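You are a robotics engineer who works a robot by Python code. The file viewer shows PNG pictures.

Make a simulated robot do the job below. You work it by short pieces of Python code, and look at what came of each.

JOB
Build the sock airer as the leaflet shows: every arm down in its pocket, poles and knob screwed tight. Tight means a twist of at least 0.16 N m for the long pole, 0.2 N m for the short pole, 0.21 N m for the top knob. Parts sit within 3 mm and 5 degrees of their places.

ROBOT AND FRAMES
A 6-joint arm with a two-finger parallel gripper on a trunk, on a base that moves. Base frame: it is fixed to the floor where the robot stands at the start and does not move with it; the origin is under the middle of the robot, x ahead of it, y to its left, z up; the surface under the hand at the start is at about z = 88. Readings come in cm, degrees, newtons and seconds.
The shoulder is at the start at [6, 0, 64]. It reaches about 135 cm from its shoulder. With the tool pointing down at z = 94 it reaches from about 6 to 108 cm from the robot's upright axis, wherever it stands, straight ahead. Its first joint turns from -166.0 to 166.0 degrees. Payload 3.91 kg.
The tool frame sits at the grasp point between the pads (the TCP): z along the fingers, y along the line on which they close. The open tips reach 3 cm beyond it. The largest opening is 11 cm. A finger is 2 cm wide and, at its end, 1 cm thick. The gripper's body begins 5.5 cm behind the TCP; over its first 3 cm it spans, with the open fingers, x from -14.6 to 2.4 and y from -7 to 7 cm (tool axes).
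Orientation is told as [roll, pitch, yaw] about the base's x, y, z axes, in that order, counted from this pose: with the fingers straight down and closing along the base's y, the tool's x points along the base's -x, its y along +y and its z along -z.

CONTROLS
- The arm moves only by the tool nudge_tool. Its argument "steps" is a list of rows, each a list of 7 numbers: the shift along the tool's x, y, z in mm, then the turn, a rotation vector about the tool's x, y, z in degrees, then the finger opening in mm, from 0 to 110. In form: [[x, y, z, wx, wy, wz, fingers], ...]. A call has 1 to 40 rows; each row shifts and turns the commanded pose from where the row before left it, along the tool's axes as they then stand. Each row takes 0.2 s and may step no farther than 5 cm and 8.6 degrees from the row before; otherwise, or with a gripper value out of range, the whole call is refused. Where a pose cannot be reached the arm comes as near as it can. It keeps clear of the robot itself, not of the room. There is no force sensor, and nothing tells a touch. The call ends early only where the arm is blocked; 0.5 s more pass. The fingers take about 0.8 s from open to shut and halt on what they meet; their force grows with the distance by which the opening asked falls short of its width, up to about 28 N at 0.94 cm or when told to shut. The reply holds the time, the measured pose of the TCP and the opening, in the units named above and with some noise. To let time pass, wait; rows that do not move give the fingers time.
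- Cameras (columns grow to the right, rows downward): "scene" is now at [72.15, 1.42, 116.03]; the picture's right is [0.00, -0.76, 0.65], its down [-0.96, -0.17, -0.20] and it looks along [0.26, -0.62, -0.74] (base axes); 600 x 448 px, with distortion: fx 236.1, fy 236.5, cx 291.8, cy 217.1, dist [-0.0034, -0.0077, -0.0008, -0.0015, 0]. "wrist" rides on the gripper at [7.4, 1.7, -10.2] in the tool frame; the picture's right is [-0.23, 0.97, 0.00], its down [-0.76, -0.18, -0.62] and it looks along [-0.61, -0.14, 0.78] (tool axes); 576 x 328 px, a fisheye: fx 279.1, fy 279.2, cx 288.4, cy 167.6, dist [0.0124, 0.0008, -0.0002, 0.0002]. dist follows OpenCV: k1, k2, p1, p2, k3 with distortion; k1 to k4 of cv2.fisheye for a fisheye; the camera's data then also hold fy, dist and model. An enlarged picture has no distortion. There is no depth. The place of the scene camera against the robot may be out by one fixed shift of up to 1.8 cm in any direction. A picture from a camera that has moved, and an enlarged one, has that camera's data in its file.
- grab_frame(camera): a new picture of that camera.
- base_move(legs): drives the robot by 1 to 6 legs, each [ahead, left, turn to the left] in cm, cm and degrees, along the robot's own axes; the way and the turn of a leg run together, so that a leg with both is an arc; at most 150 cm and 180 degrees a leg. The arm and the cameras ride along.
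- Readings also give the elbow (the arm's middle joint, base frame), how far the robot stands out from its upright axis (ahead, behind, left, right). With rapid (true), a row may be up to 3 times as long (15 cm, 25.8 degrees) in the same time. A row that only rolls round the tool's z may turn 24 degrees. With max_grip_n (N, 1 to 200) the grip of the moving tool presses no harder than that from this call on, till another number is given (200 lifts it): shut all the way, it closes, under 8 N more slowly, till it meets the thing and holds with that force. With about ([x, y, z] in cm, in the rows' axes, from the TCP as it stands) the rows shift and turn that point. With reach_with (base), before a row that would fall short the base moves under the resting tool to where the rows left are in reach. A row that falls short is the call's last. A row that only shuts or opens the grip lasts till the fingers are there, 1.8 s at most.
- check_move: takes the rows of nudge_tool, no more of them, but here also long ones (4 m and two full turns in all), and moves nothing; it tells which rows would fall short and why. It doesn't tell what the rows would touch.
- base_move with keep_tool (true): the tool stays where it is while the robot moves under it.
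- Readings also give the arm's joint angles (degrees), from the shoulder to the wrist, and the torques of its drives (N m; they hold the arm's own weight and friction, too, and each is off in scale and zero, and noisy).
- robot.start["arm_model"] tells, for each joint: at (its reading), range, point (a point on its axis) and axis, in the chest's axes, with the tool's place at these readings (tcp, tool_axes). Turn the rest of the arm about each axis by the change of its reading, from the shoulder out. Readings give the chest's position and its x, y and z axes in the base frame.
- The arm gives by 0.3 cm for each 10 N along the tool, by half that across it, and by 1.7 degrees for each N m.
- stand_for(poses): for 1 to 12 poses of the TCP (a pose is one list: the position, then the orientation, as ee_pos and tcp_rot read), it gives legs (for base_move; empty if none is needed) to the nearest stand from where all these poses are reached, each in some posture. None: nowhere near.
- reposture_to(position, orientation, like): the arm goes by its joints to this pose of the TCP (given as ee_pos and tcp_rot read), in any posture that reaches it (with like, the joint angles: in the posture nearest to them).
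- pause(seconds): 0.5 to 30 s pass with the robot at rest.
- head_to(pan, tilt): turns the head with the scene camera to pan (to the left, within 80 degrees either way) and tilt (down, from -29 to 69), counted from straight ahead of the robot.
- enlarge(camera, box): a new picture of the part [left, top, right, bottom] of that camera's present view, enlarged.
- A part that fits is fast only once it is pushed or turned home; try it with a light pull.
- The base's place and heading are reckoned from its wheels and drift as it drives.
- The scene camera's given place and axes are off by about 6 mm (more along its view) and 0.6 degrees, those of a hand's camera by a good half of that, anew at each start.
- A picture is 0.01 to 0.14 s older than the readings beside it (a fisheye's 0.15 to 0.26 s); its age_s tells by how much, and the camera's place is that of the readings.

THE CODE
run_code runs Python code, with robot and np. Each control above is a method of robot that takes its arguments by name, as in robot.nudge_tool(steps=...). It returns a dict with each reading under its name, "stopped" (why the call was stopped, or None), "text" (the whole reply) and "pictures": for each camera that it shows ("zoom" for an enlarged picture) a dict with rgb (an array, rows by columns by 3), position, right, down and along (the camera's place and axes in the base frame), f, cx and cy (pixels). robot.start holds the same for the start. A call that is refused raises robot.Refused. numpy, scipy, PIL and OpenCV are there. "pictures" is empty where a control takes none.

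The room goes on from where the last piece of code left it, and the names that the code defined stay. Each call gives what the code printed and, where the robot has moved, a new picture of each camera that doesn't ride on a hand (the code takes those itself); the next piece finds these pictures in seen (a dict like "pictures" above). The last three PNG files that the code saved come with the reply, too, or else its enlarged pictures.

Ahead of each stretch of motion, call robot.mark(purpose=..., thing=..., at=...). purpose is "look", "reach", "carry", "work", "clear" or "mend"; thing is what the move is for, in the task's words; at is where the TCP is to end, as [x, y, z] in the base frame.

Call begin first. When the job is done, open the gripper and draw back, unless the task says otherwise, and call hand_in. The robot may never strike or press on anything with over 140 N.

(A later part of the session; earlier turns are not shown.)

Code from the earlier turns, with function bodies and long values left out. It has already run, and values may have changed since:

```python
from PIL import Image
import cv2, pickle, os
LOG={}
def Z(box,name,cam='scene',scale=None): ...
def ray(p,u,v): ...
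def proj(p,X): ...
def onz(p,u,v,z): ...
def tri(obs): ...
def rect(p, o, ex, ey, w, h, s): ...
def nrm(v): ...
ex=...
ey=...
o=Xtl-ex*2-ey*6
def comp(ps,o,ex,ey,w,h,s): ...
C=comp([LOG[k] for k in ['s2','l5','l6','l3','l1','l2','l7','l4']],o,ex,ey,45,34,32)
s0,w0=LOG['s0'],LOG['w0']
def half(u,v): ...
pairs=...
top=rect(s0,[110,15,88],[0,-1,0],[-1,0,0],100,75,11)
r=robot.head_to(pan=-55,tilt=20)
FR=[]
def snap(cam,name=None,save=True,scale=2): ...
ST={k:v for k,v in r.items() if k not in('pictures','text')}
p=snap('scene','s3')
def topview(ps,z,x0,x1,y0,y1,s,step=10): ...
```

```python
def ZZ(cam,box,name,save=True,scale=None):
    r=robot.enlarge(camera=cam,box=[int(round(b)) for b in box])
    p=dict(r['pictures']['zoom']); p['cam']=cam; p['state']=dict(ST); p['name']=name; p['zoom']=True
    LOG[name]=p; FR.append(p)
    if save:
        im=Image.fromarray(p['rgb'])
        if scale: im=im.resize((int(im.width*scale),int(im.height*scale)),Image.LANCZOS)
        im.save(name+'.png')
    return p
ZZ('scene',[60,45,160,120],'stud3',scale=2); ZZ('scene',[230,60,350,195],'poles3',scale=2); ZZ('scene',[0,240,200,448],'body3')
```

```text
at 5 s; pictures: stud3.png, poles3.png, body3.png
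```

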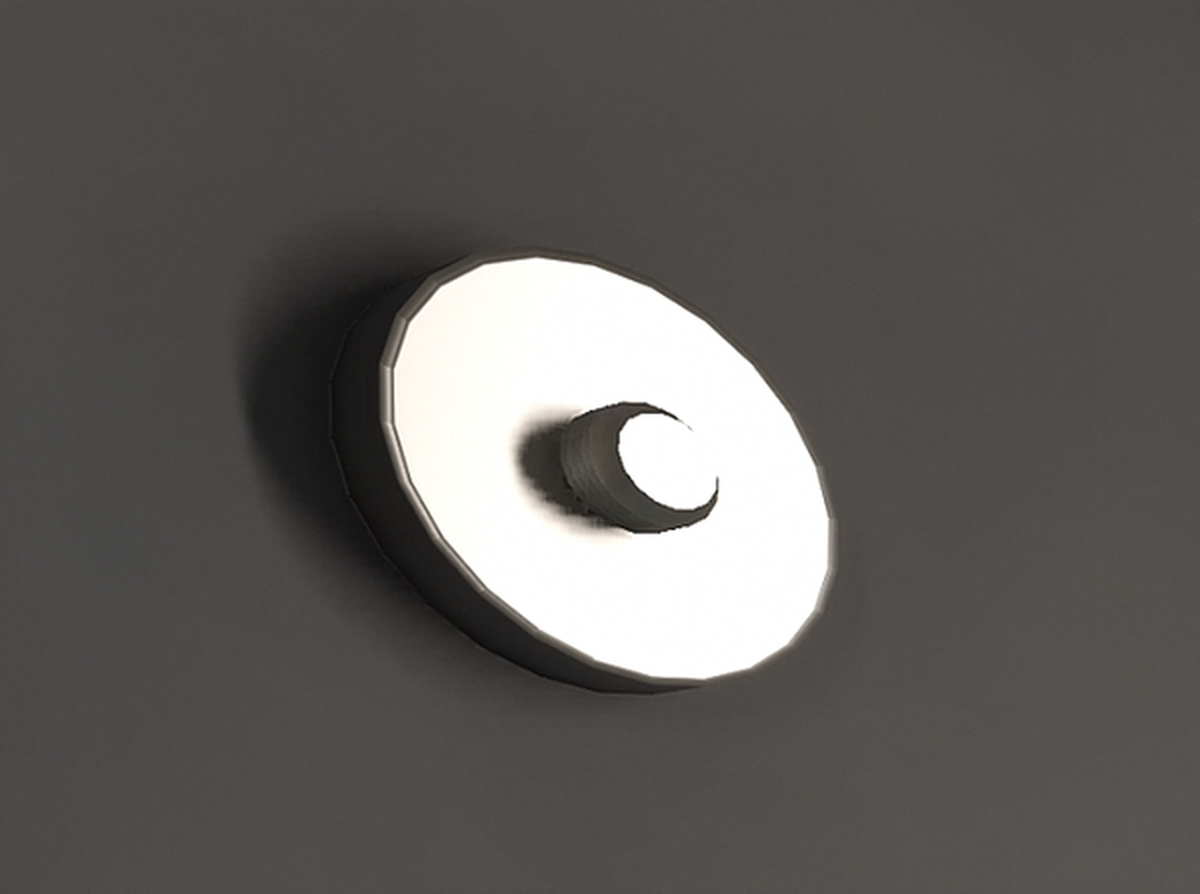

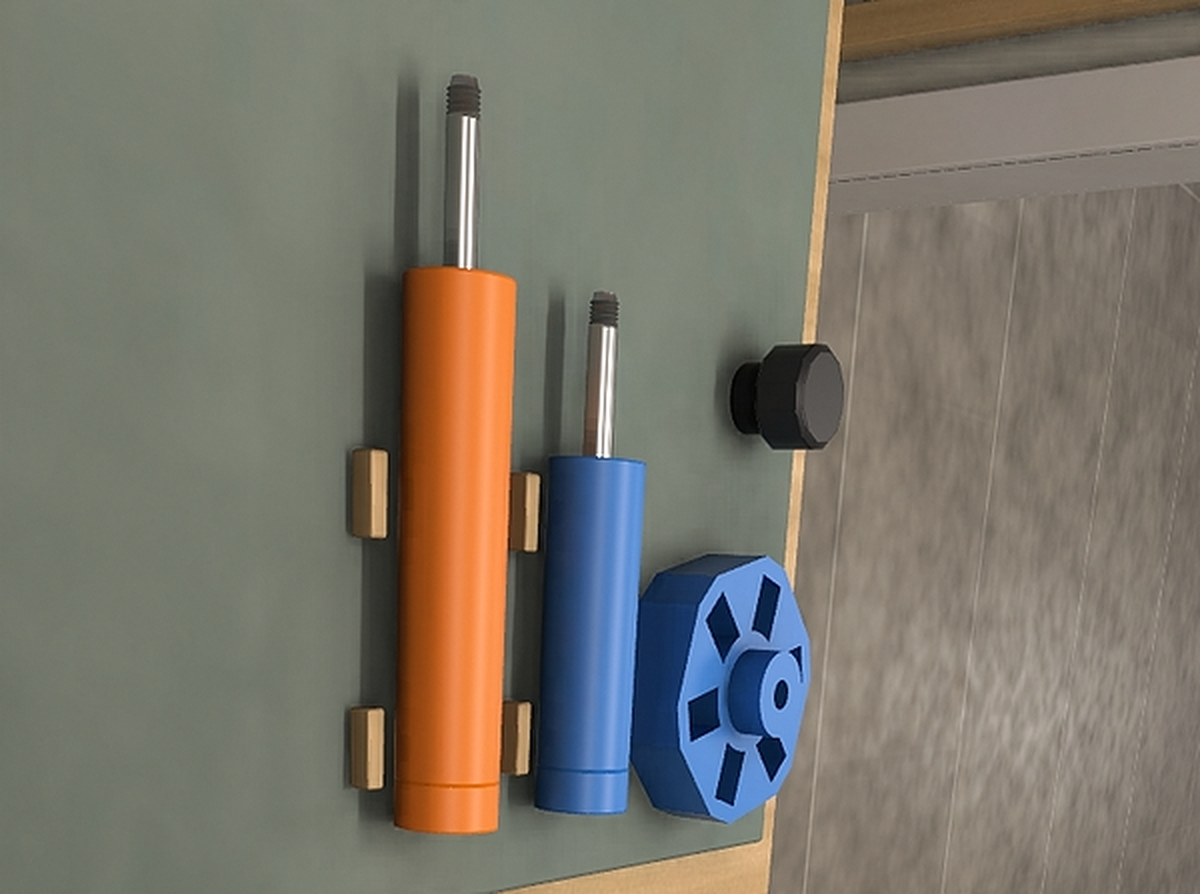

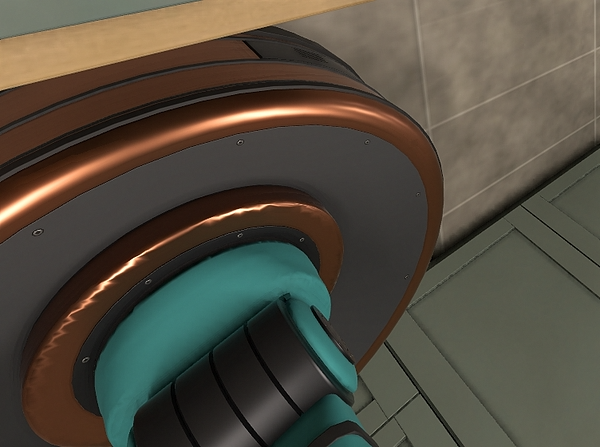

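```python
from scipy.spatial.transform import Rotation as Rot, Slerp
from scipy.optimize import least_squares
R0=np.diag([-1.,1,-1])
def RPY(r,p,y): return Rot.from_euler('xyz',[r,p,y],degrees=True).as_matrix()@R0
def toRPY(R): return Rot.from_matrix(R@R0.T).as_euler('xyz',degrees=True)
def Rz(a): return Rot.from_euler('z',a,degrees=True).as_matrix()
def Ry(a): return Rot.from_euler('y',a,degrees=True).as_matrix()
def Rx(a): return Rot.from_euler('x',a,degrees=True).as_matrix()
def rv(v): return Rot.from_rotvec(np.radians(v)).as_matrix()
AM=robot.start['arm_model']
AT=np.array(AM['at']); PT=np.array(AM['point']); AX=np.array(AM['axis']); RG=np.array(AM['range'])
def fk(q):
    R=np.eye(3); t=np.zeros(3); pts=[]
    for i in range(7):
        pts.append(R@PT[i]+t)
        if i==2: continue
        a=AX[i]/np.linalg.norm(AX[i]); Ri=rv(a*(q[i]-AT[i])); ti=PT[i]-Ri@PT[i]
        t=R@ti+t; R=R@Ri
    return R@np.array(AM['tcp'])+t, R@np.array(AM['tool_axes']).T, np.array(pts)
def chest(stand):
    x,y,h=stand; Rc=Rz(h)@Ry(-0.145); return np.array([x,y,0])+Rz(h)@np.array([6.25,-0.07,63.91]),Rc
IDX=[0,1,3,4,5,6]
def ik(stand,p,R,q0=None):
    c,Rc=chest(stand); pl=Rc.T@(np.array(p)-c); Rl=Rc.T@R
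    if q0 is None:
        w=pl-Rl[:,2]*20.5; a=np.degrees(np.arctan2(w[1],w[0])); 
        yaw=np.degrees(np.arctan2(-Rl[0,1],Rl[1,1]))
        q0=np.array([-a,0,0,90,0,85,np.clip((a-yaw+180)%360-180,-170,170)])
    def f(x):
        q=np.zeros(7); q[IDX]=x; pp,RR,_=fk(q)
        return np.r_[pp-pl,20*Rot.from_matrix(RR@Rl.T).as_rotvec()]
    r=least_squares(f,np.array(q0,float)[IDX],method='lm'); q=np.zeros(7); q[IDX]=r.x
    pts=fk(q)[2]@Rc.T+c
    marg=np.minimum(q-RG[:,0],RG[:,1]-q)[IDX].min()
    return q,np.linalg.norm(r.fun),marg,pts
print(ik((-0.11,0.14,-0.2),ST['ee_pos'],RPY(*ST['tcp_rot'])))
C0=np.array([68.4,-12.4])
def segd(a,b,c): 
    d=b[:2]-a[:2]; t=np.clip((c-a[:2])@d/(d@d),0,1); P=a+t*(b-a); return np.linalg.norm(P[:2]-c),P[2]
for stand in [(18,-10,0),(17,-30,0),(15,-50,20),(15,-60,30),(25,-75,45),(45,-88,60),(65,-89,80)]:
    print('stand',stand)
    for nm,p in [('pole',(66,-34,90)),('ohub',(90,-46,91)),('bhub',(57,-48,91)),('oa0',(88,0.5,92)),('oa-18',(88,-17,92)),('ba-3',(90,-3,92)),('ba-13',(90,-13,92)),('ba-21',(90,-21,92)),('ba-37',(88,-37,92)),('top',(68.4,-12.4,126)),('topfar',(74,-8,126))]:
        q,e,m,pts=ik(stand,p,RPY(0,0,-5))
        print('  ',nm,q.round(0),'err %.2f marg %.0f'%(e,m),'forearm d,z',np.round(segd(pts[4],pts[5],C0),1))
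```

```text
(array([-8.85, -5.53,  0.  , 92.28,  0.13, 93.53,  8.76]), np.float64(2.5774556578706758e-14), np.float64(21.467352613168245), array([[  6.06,   0.04,  48.98],
       [  5.98,   0.04,  63.98],
       [  4.2 ,  -0.23,  81.67],
       [  4.58,  -0.15, 123.42],
       [ 21.58,   2.44, 129.12],
       [ 58.29,   8.03, 131.42],
       [ 58.29,   8.04, 124.42]]))
stand (18, -10, 0)
   pole [ 30.  -9.   0. 118.  -0.  72. -25.] err 0.00 marg 29 forearm d,z [ 20.  113.3]
   ohub [ 28.  16.   0.  87.  -0.  77. -23.] err 0.00 marg 38 forearm d,z [ 19.2 119.8]
   bhub [ 49.  -8.   0. 115.  -0.  73. -44.] err 0.00 marg 32 forearm d,z [ 32.  117.5]
   oa0 [-9.  6.  0. 99.  0. 75. 14.] err 0.00 marg 40 forearm d,z [  9.5 118.4]
   oa-18 [  6.   6.   0. 100.  -0.  75.  -1.] err 0.00 marg 40 forearm d,z [  2.5 118. ]
   ba-3 [-6.  8.  0. 98.  0. 75. 11.] err 0.00 marg 40 forearm d,z [  7.  118.5]
   ba-13 [ 3.  7.  0. 98. -0. 75.  2.] err 0.00 marg 40 forearm d,z [  0.3 118.3]
   ba-21 [ 9.  8.  0. 97. -0. 75. -4.] err 0.00 marg 40 forearm d,z [  5.  118.5]
   ba-37 [ 23.  11.   0.  94.  -0.  76. -18.] err 0.00 marg 39 forearm d,z [ 15.1 119.5]
   top [  3.  -9.   0.  79.  -0. 110.   2.] err 0.00 marg 5 forearm d,z [  0.  146.5]
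   topfar [ -2.  -4.   0.  74.  -0. 110.   7.] err 0.00 marg 5 forearm d,z [  4.2 144.4]
stand (17, -30, 0)
   pole [  5. -14.   0. 122.  -0.  73.  -0.] err 0.00 marg 25 forearm d,z [ 21.7 110.5]
   ohub [13. 10.  0. 95. -0. 75. -8.] err 0.00 marg 40 forearm d,z [ 27.7 119.4]
   bhub [ 28. -20.   0. 125.  -0.  75. -23.] err 0.00 marg 22 forearm d,z [ 36.8 113.2]
   oa0 [-25.  13.   0.  91.   0.  76.  30.] err 0.00 marg 39 forearm d,z [  3.4 118.1]
   oa-18 [-11.   8.   0.  98.   0.  75.  16.] err 0.00 marg 40 forearm d,z [  8.4 117.4]
   ba-3 [-22.  13.   0.  90.   0.  77.  27.] err 0.00 marg 38 forearm d,z [  0.6 118.1]
   ba-13 [-14.  10.   0.  94.   0.  76.  19.] err 0.00 marg 39 forearm d,z [  5.9 117.8]
   ba-21 [-8.  9.  0. 96.  0. 75. 13.] err 0.00 marg 40 forearm d,z [ 11.4 117.8]
   ba-37 [ 6.  7.  0. 99. -0. 75. -1.] err 0.00 marg 40 forearm d,z [ 22.4 118.5]
   top [-21.  -5.   0.  76.   0. 110.  26.] err 0.00 marg 5 forearm d,z [  0.  146.5]
   topfar [-23.   1.   0.  69.   0. 110.  28.] err 0.00 marg 5 forearm d,z [  1.8 144. ]
stand (15, -50, 20)
   pole [  3. -10.   0. 118.  -0.  72.  22.] err 0.00 marg 29 forearm d,z [ 21.7 110.5]
   ohub [18. 11.  0. 95. -0. 75.  7.] err 0.00 marg 40 forearm d,z [ 34.2 117.1]
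   bhub [ 20. -22.   0. 126.  -0.  76.   5.] err 0.00 marg 21 forearm d,z [ 37.4 111.5]
   oa0 [-16.  24.   0.  75.   0.  81.  41.] err 0.00 marg 34 forearm d,z [  1.  116.2]
   oa-18 [-5. 15.  0. 88.  0. 77. 30.] err 0.00 marg 38 forearm d,z [ 12.4 116.1]
   ba-3 [-13.  24.   0.  76.   0.  81.  38.] err 0.00 marg 34 forearm d,z [  3.9 116.2]
   ba-13 [-7. 19.  0. 83.  0. 79. 32.] err 0.00 marg 36 forearm d,z [ 10.3 116.3]
   ba-21 [-1. 15.  0. 88. -0. 77. 26.] err 0.00 marg 38 forearm d,z [ 15.9 116.3]
   ba-37 [11.  9.  0. 95. -0. 75. 14.] err 0.00 marg 40 forearm d,z [ 27.5 116.5]
   top [-17.   6.   0.  64.   0. 111.  42.] err 0.00 marg 4 forearm d,z [  0.  146.5]
   topfar [-17.  14.   0.  53.   0. 113.  42.] err 0.00 marg 2 forearm d,z [  0.2 143.4]
stand (15, -60, 30)
   pole [  3.  -6.   0. 115.  -0.  72.  32.] err 0.00 marg 32 forearm d,z [ 21.7 110.5]
   ohub [21. 12.  0. 93. -0. 75. 14.] err 0.00 marg 40 forearm d,z [ 36.6 115.8]
   bhub [ 16. -20.   0. 125.  -0.  75.  19.] err 0.00 marg 22 forearm d,z [ 37.4 111.5]
   oa0 [-10.  31.   0.  65.   0.  85.  45.] err 0.00 marg 30 forearm d,z [  2.8 114.6]
   oa-18 [-1. 20.  0. 82. -0. 79. 36.] err 0.00 marg 36 forearm d,z [ 13.9 115.3]
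   ba-3 [-8. 30.  0. 66.  0. 84. 43.] err 0.00 marg 31 forearm d,z [  5.8 114.8]
   ba-13 [-2. 24.  0. 76. -0. 81. 37.] err 0.00 marg 34 forearm d,z [ 12.  115.4]
   ba-21 [ 3. 19.  0. 82. -0. 79. 32.] err 0.00 marg 36 forearm d,z [ 17.6 115.5]
   ba-37 [13. 12.  0. 92. -0. 76. 22.] err 0.00 marg 39 forearm d,z [ 29.2 115.4]
   top [-13.  12.   0.  55.   0. 113.  48.] err 0.00 marg 2 forearm d,z [  0.  146.5]
   topfar [-12.  22.   0.  41.   0. 117.  47.] err 0.00 marg -2 forearm d,z [  0.5 142.9]
stand (25, -75, 45)
   pole [ -0.  -6.   0. 114.  -0.  72.  50.] err 0.00 marg 33 forearm d,z [ 21.7 110.5]
   ohub [23.  7.  0. 99. -0. 74. 27.] err 0.00 marg 41 forearm d,z [ 39.3 113.6]
   bhub [  5. -22.   0. 127.  -0.  76.  45.] err 0.00 marg 20 forearm d,z [ 37.4 111.5]
   oa0 [-6. 35.  0. 58.  0. 88. 56.] err 0.00 marg 27 forearm d,z [  6.9 113.5]
   oa-18 [ 2. 21.  0. 80. -0. 79. 48.] err 0.00 marg 36 forearm d,z [ 16.6 114.6]
   ba-3 [-3. 33.  0. 61.  0. 86. 53.] err 0.00 marg 29 forearm d,z [  9.8 113.8]
   ba-13 [ 1. 25.  0. 74. -0. 82. 49.] err 0.00 marg 33 forearm d,z [ 15.3 114.8]
   ba-21 [ 6. 19.  0. 82. -0. 79. 44.] err 0.00 marg 36 forearm d,z [ 20.3 114.7]
   ba-37 [15.  9.  0. 96. -0. 75. 35.] err 0.00 marg 40 forearm d,z [ 31.1 113.7]
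   top [-11.  18.   0.  47.   0. 115.  61.] err 0.00 marg -0 forearm d,z [  0.  146.5]
   topfar [-10.  30.   0.  28.   0. 122.  60.] err 0.00 marg -7 forearm d,z [  2.  142.2]
stand (45, -88, 60)
   pole [-10.  -6.   0. 114.   0.  72.  75.] err 0.00 marg 33 forearm d,z [ 21.7 110.5]
   ohub [ 19.  -2.   0. 110.  -0.  73.  46.] err 0.00 marg 37 forearm d,z [ 39.9 111.5]
   bhub [-16. -22.   0. 127.   0.  76.  81.] err 0.00 marg 20 forearm d,z [ 37.4 111.5]
   oa0 [-4. 35.  0. 58.  0. 88. 69.] err 0.00 marg 27 forearm d,z [ 12.1 113.3]
   oa-18 [ 1. 18.  0. 84. -0. 78. 64.] err 0.00 marg 37 forearm d,z [ 19.1 113.8]
   ba-3 [-2. 32.  0. 62. -0. 86. 67.] err 0.00 marg 29 forearm d,z [ 14.7 113.9]
   ba-13 [ 1. 22.  0. 77. -0. 80. 64.] err 0.00 marg 35 forearm d,z [ 18.8 114.3]
   ba-21 [ 4. 16.  0. 87. -0. 77. 61.] err 0.00 marg 38 forearm d,z [ 22.7 113.6]
   ba-37 [ 11.   2.   0. 104.  -0.  74.  54.] err 0.00 marg 41 forearm d,z [ 31.4 112.5]
   top [-14.  23.   0.  40.   0. 118.  79.] err 0.00 marg -3 forearm d,z [  0.  146.5]
   topfar [-11.  38.   0.  13.   0. 130.  76.] err 0.00 marg -15 forearm d,z [  3.8 141.6]
stand (65, -89, 80)
   pole [-10.  -8.   0. 117.   0.  72.  95.] err 0.00 marg 30 forearm d,z [ 21.7 110.5]
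   ohub [ 23. -14.   0. 120.  -0.  73.  62.] err 0.00 marg 27 forearm d,z [ 39.9 111.5]
   bhub [-24. -22.   0. 126.   0.  76. 109.] err 0.00 marg 21 forearm d,z [ 37.4 111.5]
   oa0 [ 5. 28.  0. 69. -0. 83. 80.] err 0.00 marg 32 forearm d,z [ 15.7 114.6]
   oa-18 [ 8. 11.  0. 94. -0. 76. 77.] err 0.00 marg 39 forearm d,z [ 20.  112.9]
   ba-3 [ 7. 25.  0. 74. -0. 81. 78.] err 0.00 marg 34 forearm d,z [ 18.  114.8]
   ba-13 [ 9. 15.  0. 88. -0. 77. 76.] err 0.00 marg 38 forearm d,z [ 20.6 114. ]
   ba-21 [11.  8.  0. 97. -0. 75. 74.] err 0.00 marg 40 forearm d,z [ 23.2 112.5]
   ba-37 [ 15.  -7.   0. 113.  -0.  74.  70.] err 0.00 marg 34 forearm d,z [ 31.4 112.5]
   top [ -8.  19.   0.  46.   0. 116.  93.] err 0.00 marg -1 forearm d,z [  0.  146.5]
   topfar [ -4.  27.   0.  34.   0. 120.  89.] err 0.00 marg -5 forearm d,z [  5.1 143.6]
at 5 s; pictures: none, as the robot has not moved
```

```python
def upd(r):
    global ST
    ST={k:v for k,v in r.items() if k not in('pictures','text')}
    return ST
def show(): print({k:ST[k] for k in ['stopped','t','ee_pos','tcp_rot','finger_gap','joint angles','joint torques','robot x, y, heading','head pan, tilt']})
robot.mark(purpose='reach',thing='long pole',at=[75.3,-18,110.9])
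upd(robot.base_move(legs=[[17,-26,0]])); show()
p=snap('scene','s4'); print(p['position']); w=snap('wrist','w4')
```

```text
{'stopped': None, 't': 7.8, 'ee_pos': [75.6, -18.07, 110.87], 'tcp_rot': [0.0, 0.0, 0.4], 'finger_gap': 11.0, 'joint angles': [-8.8, -6.1, 0.0, 92.4, 0.0, 93.7, 8.8], 'joint torques': [1.09, -19.23, 0.45, -20.38, -0.04, -0.24, 0.1], 'robot x, y, heading': [17.3, -26.32, 0.6], 'head pan, tilt': [-54.9, 20.0]}
[ 82.63 -27.38 117.27]
at 8 s; pictures: scene, s4.png, w4.png
```

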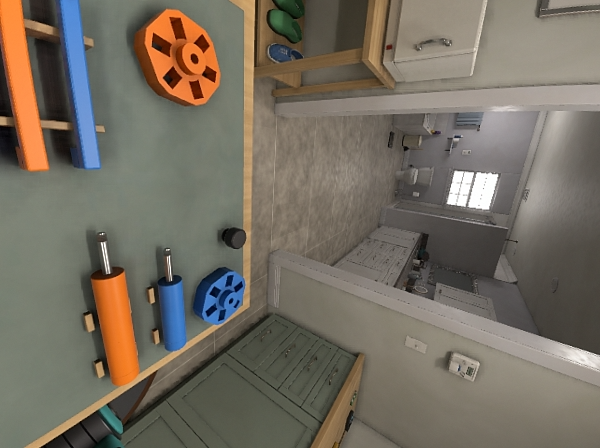

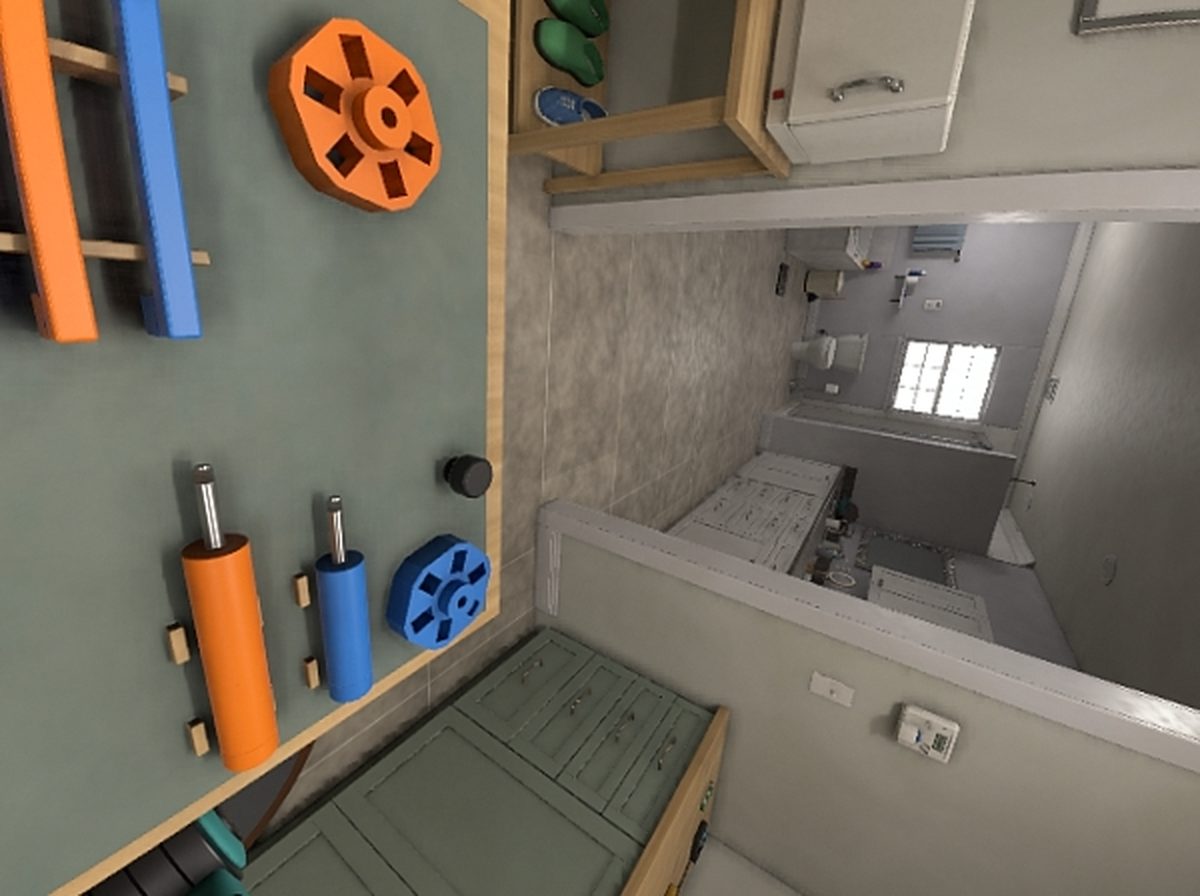

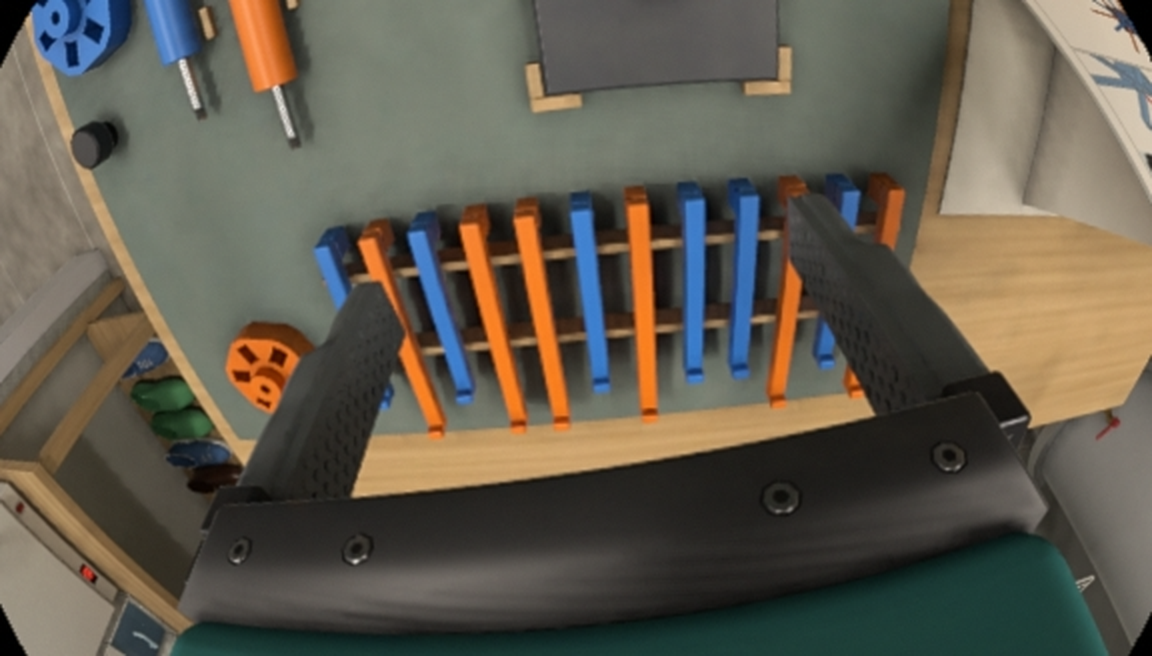

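```python
ZZ('scene',[120,0,260,110],'z4_ohub',save=False); ZZ('scene',[70,215,270,395],'z4_poles',save=False); ZZ('scene',[0,60,140,180],'z4_arms',save=False)
for i,b in enumerate([[0,0,192,110],[240,0,432,110],[100,90,292,230],[270,70,462,220]]): ZZ('wrist',b,f'zw4_{i}',save=False)
robot.mark(purpose='look',thing='base stud and arms',at=[75.6,-18.1,110.9])
upd(robot.head_to(pan=0,tilt=18)); print(ST['stands out'],ST['head pan, tilt'],ST['ee_pos'])
p=snap('scene','s5'); print(p['position']); w=snap('wrist','w5')
```

```text
[70.0, 30.5, 30.5, 30.5] [0.0, 18.0] [75.58, -18.06, 110.88]
[ 82.96 -17.89 112.31]
at 9 s; pictures: scene, s5.png, w5.png
```

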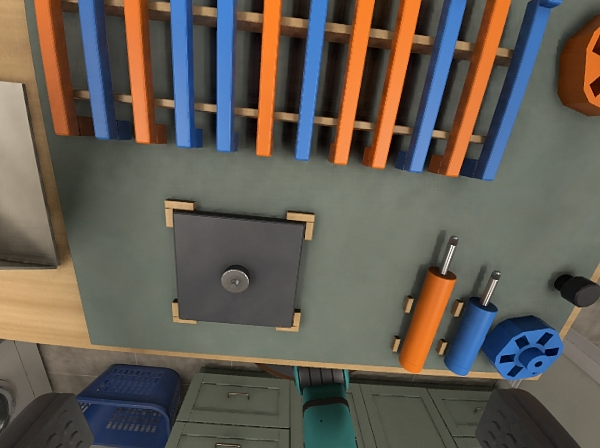

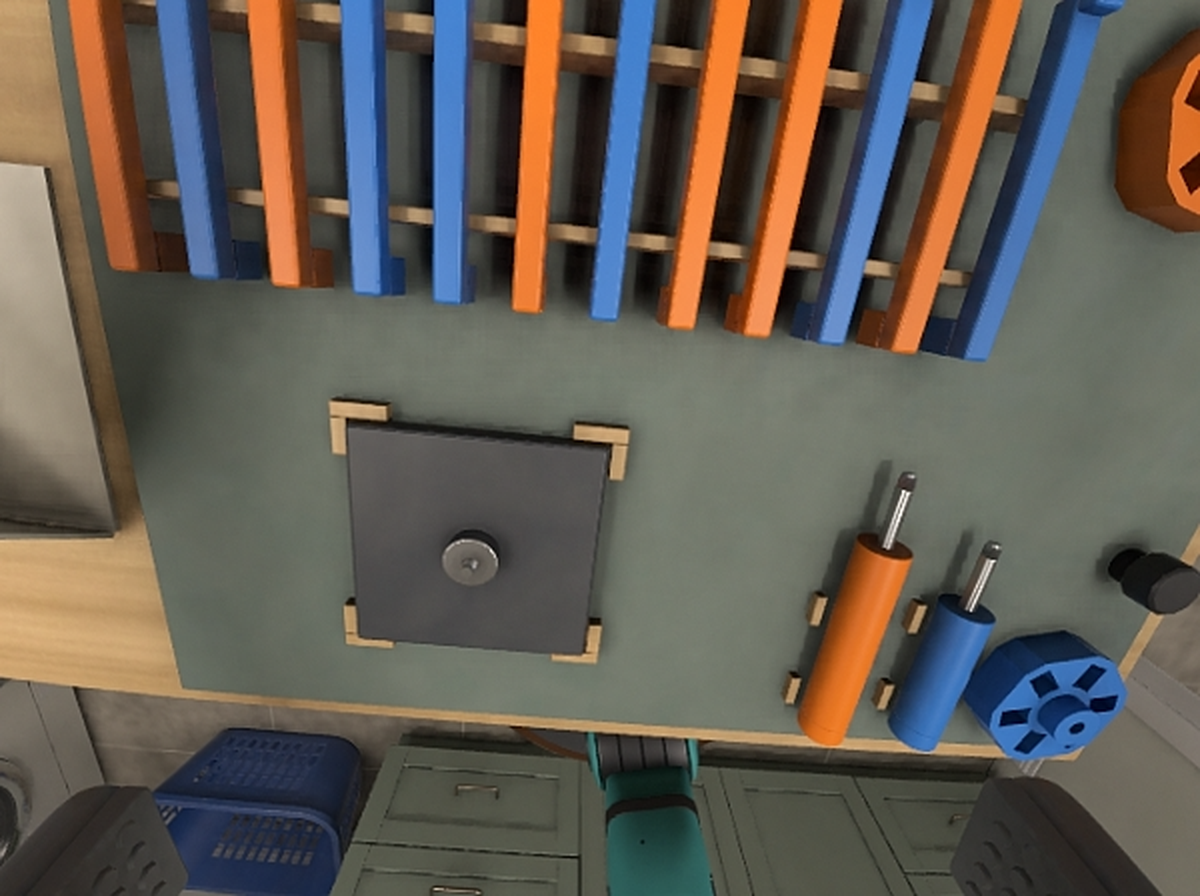

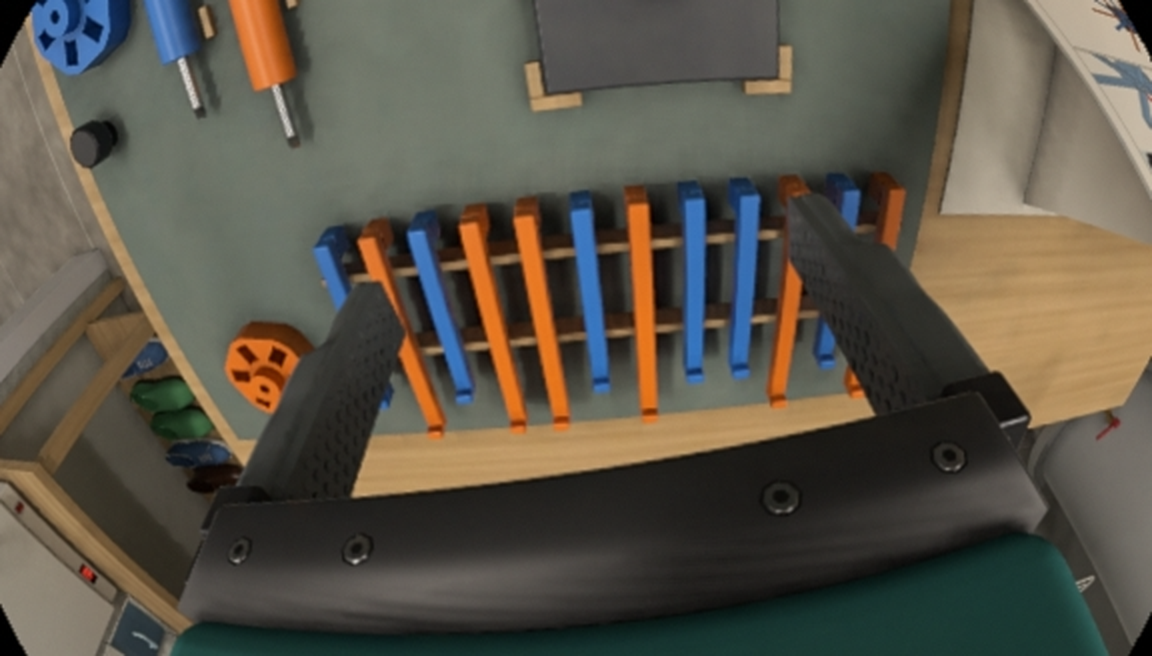

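```python
ZZ('scene',[150,190,330,340],'z5_base',scale=2); ZZ('scene',[385,225,585,385],'z5_poles',scale=2); ZZ('scene',[195,250,285,317],'z5_stud',save=False)
ZZ('scene',[20,20,240,170],'z5_a0',save=False); ZZ('scene',[180,30,400,190],'z5_a1',save=False); ZZ('scene',[350,50,550,195],'z5_a2',scale=2)
ZZ('scene',[0,370,110,448],'z5_f0',save=False); ZZ('scene',[470,370,590,448],'z5_f1',save=False)
```

```text
at 9 s; pictures: z5_base.png, z5_poles.png, z5_a2.png
```

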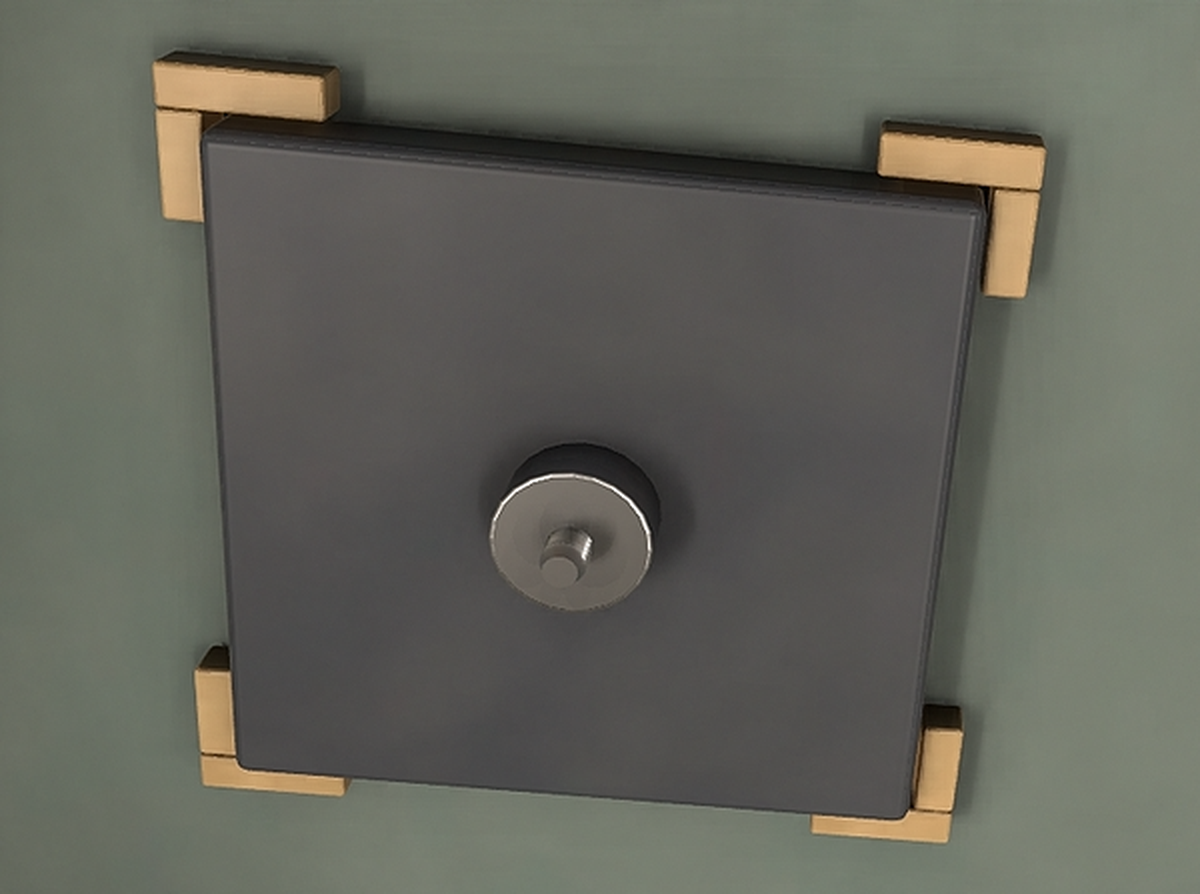

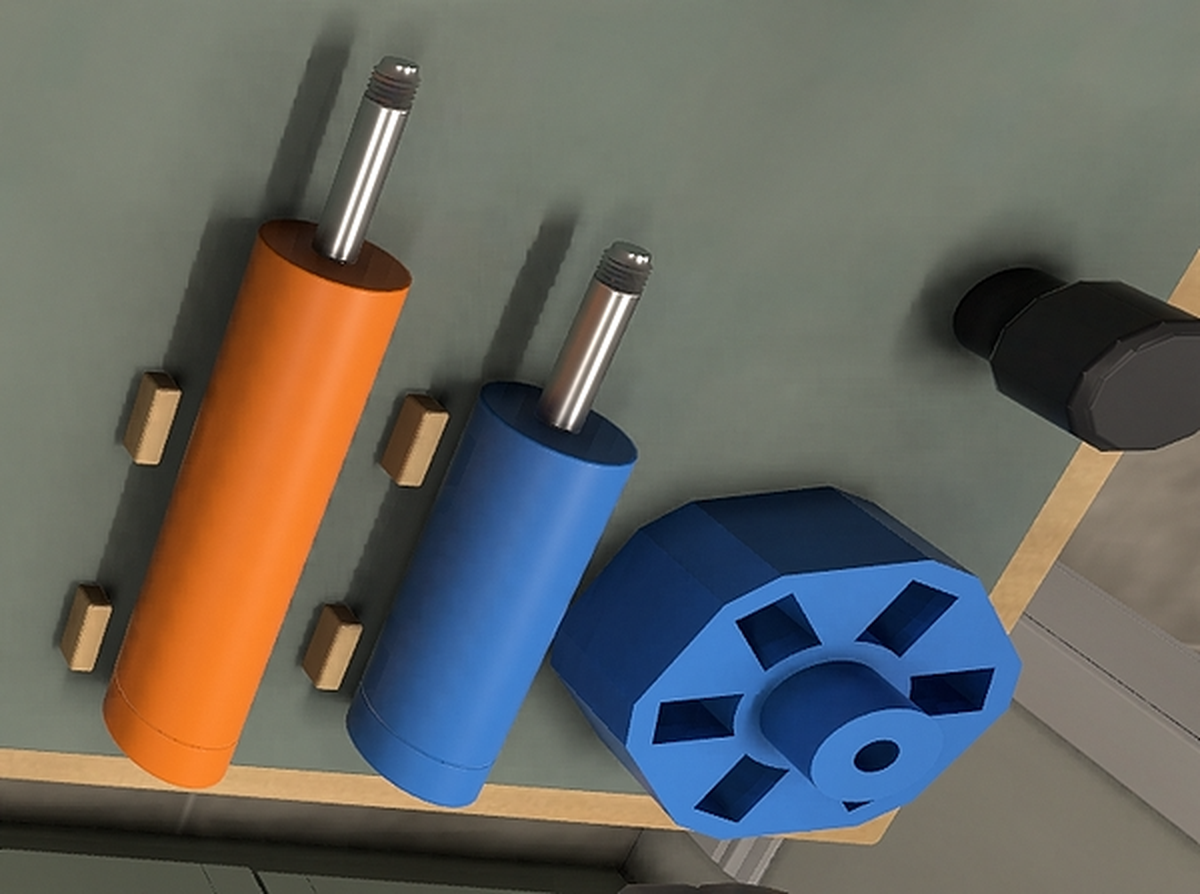

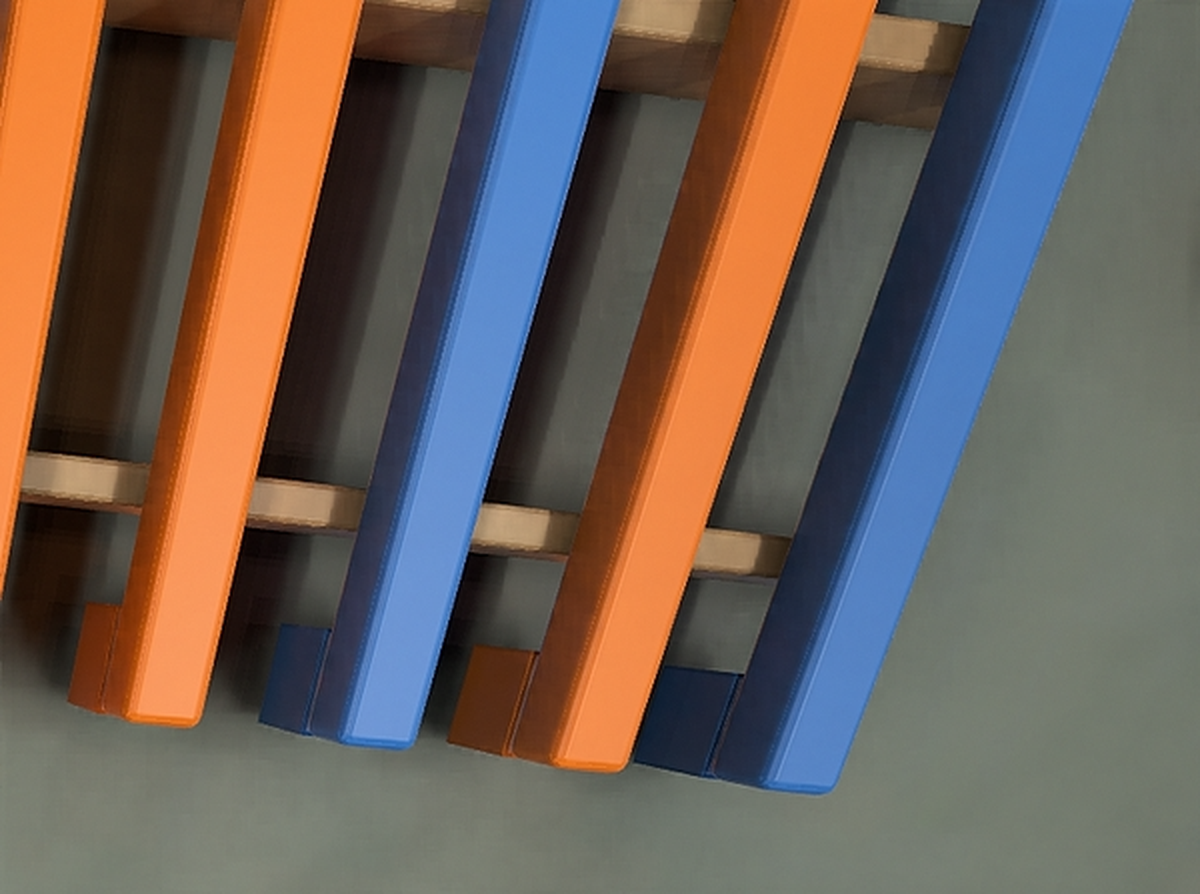

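```python
s4,s5,w4=LOG['s4'],LOG['s5'],LOG['w4']
for k,(a,b,c) in {'orod':((204,468),(908,476),(294,144)),'brod':((335,498),(993,546),(201,116)),'knob':((476,477),(1173,590),(90,146)),'bhubhole':((463,603),(1077,728),None),'obodytop':((215,546),(885,549),(274,88))}.items():
    ob=[(s4,*half(*a)),(s5,*half(*b))]+([(w4,*half(*c))] if c else [])
    print(k,*tri(ob))
print(onz(s5,*half(820,735),89.7),onz(s5,*half(908,476),89.7),onz(s5,*half(469,568),91.4))

def meas(): return np.array(ST['ee_pos'],float),RPY(*ST['tcp_rot'])
CMD={'p':meas()[0],'R':meas()[1],'g':110.}
def ang(Ra,Rb): return np.degrees(Rot.from_matrix(Ra.T@Rb).magnitude())
def lerp(a,b,t):
    return (a[0]+(b[0]-a[0])*t, a[1]@Rot.from_rotvec(Rot.from_matrix(a[1].T@b[1]).as_rotvec()*t).as_matrix(), a[2]+(b[2]-a[2])*t)
def plan(wps,v=3.5,w=7.0,acc=0.3,blend=3.0,endv=0.12):
    # wps: (pos,R,gap[,speed cm/row on the way to it]); returns poses one per row
    P=[(CMD['p'],CMD['R'],CMD['g'])]; V=[]
    for x in wps:
        P.append((np.array(x[0],float) if x[0] is not None else P[-1][0], x[1] if x[1] is not None else P[-1][1], x[2] if len(x)>2 and x[2] is not None else P[-1][2])); V.append(x[3] if len(x)>3 else v)
    L=[max(np.linalg.norm(b[0]-a[0]),ang(a[1],b[1])*0.5,1e-3) for a,b in zip(P,P[1:])]
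    D=[P[0]]; DV=[V[0]]
    for i in range(len(L)):
        t0=0 if i==0 else min(blend/L[i],0.5); t1=1 if i==len(L)-1 else 1-min(blend/L[i],0.5)
        for t in np.linspace(t0,t1,40)[1:]: D.append(lerp(P[i],P[i+1],t)); DV.append(V[i])
        if i<len(L)-1:
            A=lerp(P[i],P[i+1],t1); B=lerp(P[i+1],P[i+2],min(blend/L[i+1],0.5))
            for t in np.linspace(0,1,16)[1:]: D.append(lerp(lerp(A,P[i+1],t),lerp(P[i+1],B,t),t)); DV.append(V[i] if t<0.5 else V[i+1])
    ds=np.array([max(np.linalg.norm(b[0]-a[0]),ang(a[1],b[1])*v/w,1e-6) for a,b in zip(D,D[1:])])
    sp=np.array(DV,float); a=acc*3.5; sp[0]=min(sp[0],0.4); sp[-1]=min(sp[-1],endv)
    for i in range(1,len(sp)): sp[i]=min(sp[i],np.sqrt(sp[i-1]**2+2*a*ds[i-1]))
    for i in range(len(sp)-2,-1,-1): sp[i]=min(sp[i],np.sqrt(sp[i+1]**2+2*a*0.7*ds[i]))
    T=np.r_[0,np.cumsum(ds/((sp[1:]+sp[:-1])/2))]; n=max(1,int(np.ceil(T[-1])))
    out=[]
    for t in np.linspace(0,T[-1],n+1)[1:]:
        i=min(np.searchsorted(T,t,side='right')-1,len(ds)-1); out.append(lerp(D[i],D[i+1],(t-T[i])/(T[i+1]-T[i])))
    return out
def torows(poses):
    p,R=CMD['p'],CMD['R']; rows=[]
    for q,S,g in poses:
        rows.append([float(round(x,4)) for x in np.r_[R.T@(q-p)*10,np.degrees(Rot.from_matrix(R.T@S).as_rotvec()),np.clip(g,0,110)]]); p,R=q,S
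    return rows
HIST=[]
def run(poses,quiet=False,**kw):
    for i in range(0,len(poses),40):
        ch=poses[i:i+40]; r=robot.nudge_tool(steps=torows(ch),**kw); upd(r); HIST.append(dict(ST))
        if r['stopped']:
            print('STOPPED',r['stopped']); print(r['text']); CMD['p'],CMD['R']=meas(); CMD['g']=ch[-1][2]; return False
        CMD['p'],CMD['R'],CMD['g']=ch[-1]
    if not quiet: rep()
    return True
def rep():
    p,R=meas(); print('t',ST['t'],'p',p,'rpy',ST['tcp_rot'],'gap',ST['finger_gap'],'| meas-cmd',p-CMD['p'],np.degrees(Rot.from_matrix(R@CMD['R'].T).as_rotvec()),'| q',ST['joint angles'],'tq',ST['joint torques'])
def go(wps,quiet=False,grip=None,**kw):
    return run(plan(wps,**kw),quiet=quiet,**({'max_grip_n':grip} if grip else {}))
def chk(poses):
    rows=torows(poses)
    if len(rows)>40:
        k=int(np.ceil(len(poses)/40)); rows=torows(poses[k-1::k])
    print(robot.check_move(steps=rows)['text'])
ps=plan([((65,-33.5,103),RPY(0,0,-5),60)]); print(len(ps)); chk(ps)
```

```text
orod [ 73.6  -34.18  90.99] [array([ 4.8, -1.9]), array([2.1, 3.5]), array([ 5. , -0.6])]
brod [ 69.5  -39.96  90.7 ] [array([ 3.4, -1.5]), array([2.4, 3.2]), array([ 4.7, -1.3])]
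knob [ 67.27 -50.13  91.55] [array([ 1.9, -1. ]), array([1.3, 2.4]), array([ 2.8, -1.2])]
bhubhole [ 58.58 -46.47  92.6 ] [array([-0.6, -2.4]), array([0.1, 3.5])]
obodytop [ 69.86 -33.55  91.59] [array([ 4.1, -2. ]), array([3. , 3.4]), array([ 5.4, -1.1])]
[ 55.44 -33.25  89.7 ] [ 73.44 -34.86  89.7 ] [ 68.91 -12.08  91.4 ]
10
every row is in reach
at 9 s; pictures: scene
```

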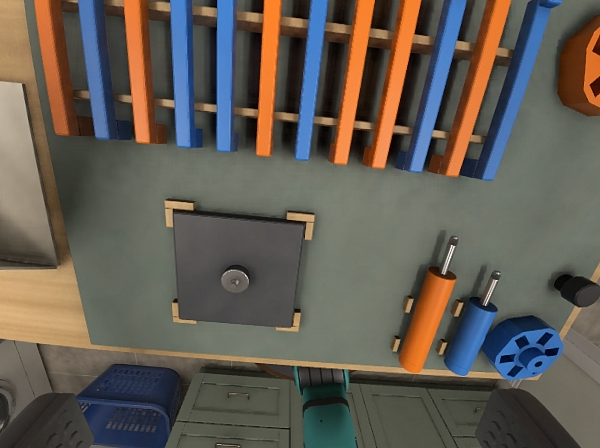

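```python
robot.mark(purpose='reach',thing='long pole',at=[66,-33.6,104])
go([((66,-33.6,104),RPY(0,0,-5),70)])
p=snap('scene','s6'); print(p['position'],ST['stands out']); w=snap('wrist','w6')
```

```text
t 12.3 p [ 66.01 -33.3  104.09] rpy [-0.1, 0.1, -4.7] gap 7.0 | meas-cmd [0.01 0.3  0.09] [-0.09  0.11  0.3 ] | q [9.7, -16.0, 0.0, 108.3, -0.1, 87.7, -4.5] tq [0.66, -10.41, 0.21, -21.45, -0.14, -0.28, 0.1]
[ 73.29 -34.04 105.47] [60.4, 30.5, 30.5, 30.5]
at 12 s; pictures: scene, s6.png, w6.png
```

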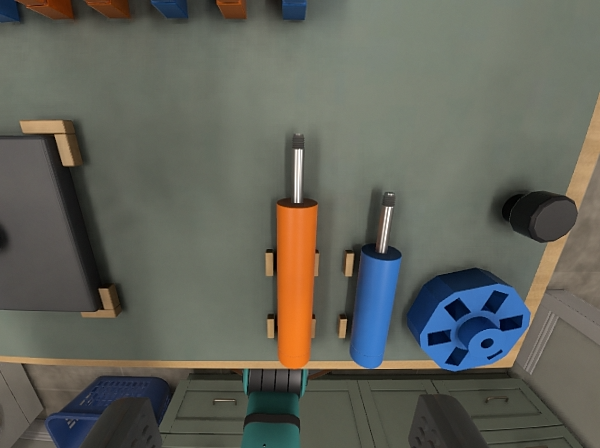

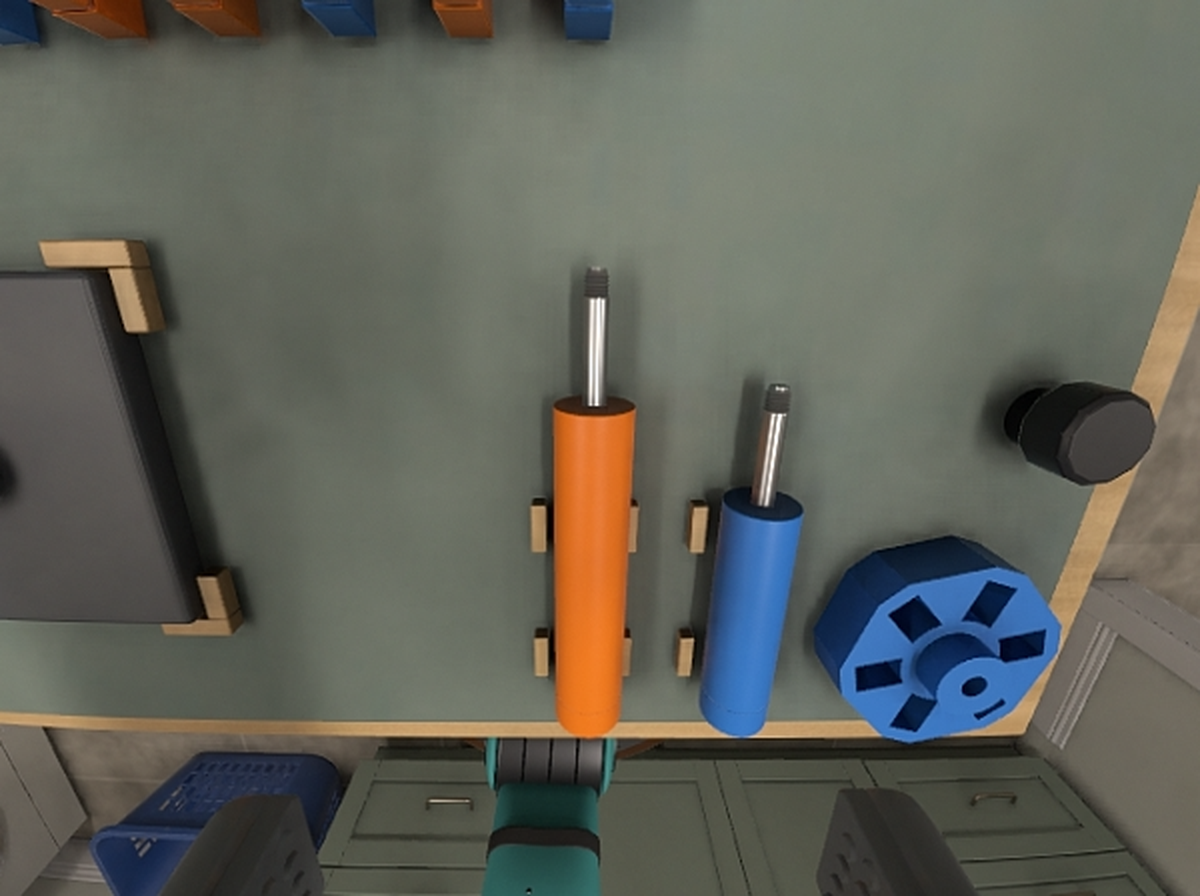

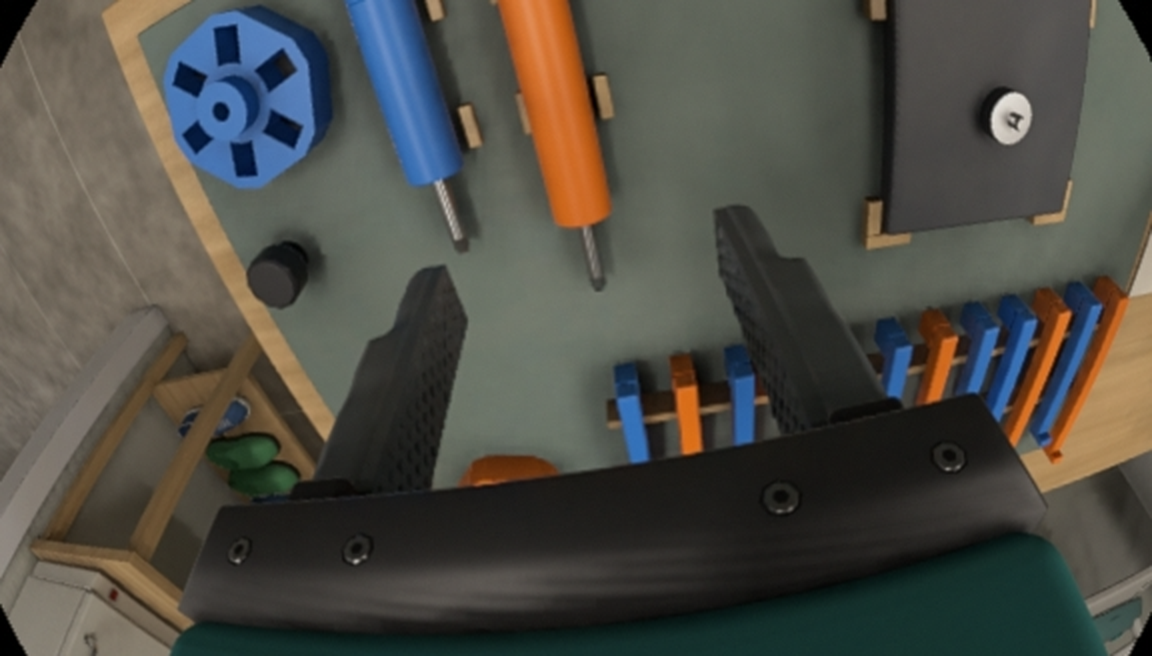

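```python
ZZ('scene',[240,120,420,260],'z6_a',scale=2); ZZ('scene',[245,235,425,375],'z6_b',save=False); ZZ('scene',[395,260,545,378],'z6_hub',scale=2); ZZ('scene',[485,175,590,255],'z6_knob',save=False)
ZZ('scene',[0,110,130,325],'z6_base',save=False); ZZ('scene',[20,0,170,60],'z6_p1',save=False);ZZ('scene',[190,0,330,60],'z6_p2',save=False)
ZZ('scene',[70,380,190,448],'z6_f0',save=False); ZZ('scene',[390,380,510,448],'z6_f1',save=False)
ZZ('wrist',[60,0,240,102],'zw6_hub',scale=2); ZZ('wrist',[170,0,350,150],'zw6_pole',save=False); ZZ('wrist',[420,0,570,130],'zw6_base',save=False); ZZ('wrist',[470,38,540,80],'zw6_stud',save=False); ZZ('wrist',[290,130,570,240],'zw6_arms',save=False)
for k in ['zw6_hub','zw6_stud','zw6_arms']: print({a:(b if a!='rgb' else b.shape) for a,b in LOG[k].items() if a!='state'})
```

```text
{'position': array([ 58.68, -31.03, 114.21]), 'right': array([ 0.31,  0.95, -0.  ]), 'down': array([ 0.74, -0.24,  0.62]), 'along': array([ 0.59, -0.2 , -0.78]), 'f': 532.4, 'cx': 670.7, 'cy': 598.1, 'age_s': 0.171, 'rgb': (576, 576, 3), 'cam': 'wrist', 'name': 'zw6_hub', 'zoom': True}
{'position': array([ 58.68, -31.03, 114.21]), 'right': array([ 0.31,  0.95, -0.  ]), 'down': array([ 0.74, -0.24,  0.62]), 'along': array([ 0.59, -0.2 , -0.78]), 'f': 959.6, 'cx': -754.7, 'cy': 812.1, 'age_s': 0.171, 'rgb': (576, 576, 3), 'cam': 'wrist', 'name': 'zw6_stud', 'zoom': True}
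{'position': array([ 58.68, -31.03, 114.21]), 'right': array([ 0.31,  0.95, -0.  ]), 'down': array([ 0.74, -0.24,  0.62]), 'along': array([ 0.59, -0.2 , -0.78]), 'f': 360.7, 'cx': -2.3, 'cy': 251.0, 'age_s': 0.171, 'rgb': (576, 576, 3), 'cam': 'wrist', 'name': 'zw6_arms', 'zoom': True}
at 12 s; pictures: z6_a.png, z6_hub.png, zw6_hub.png
```

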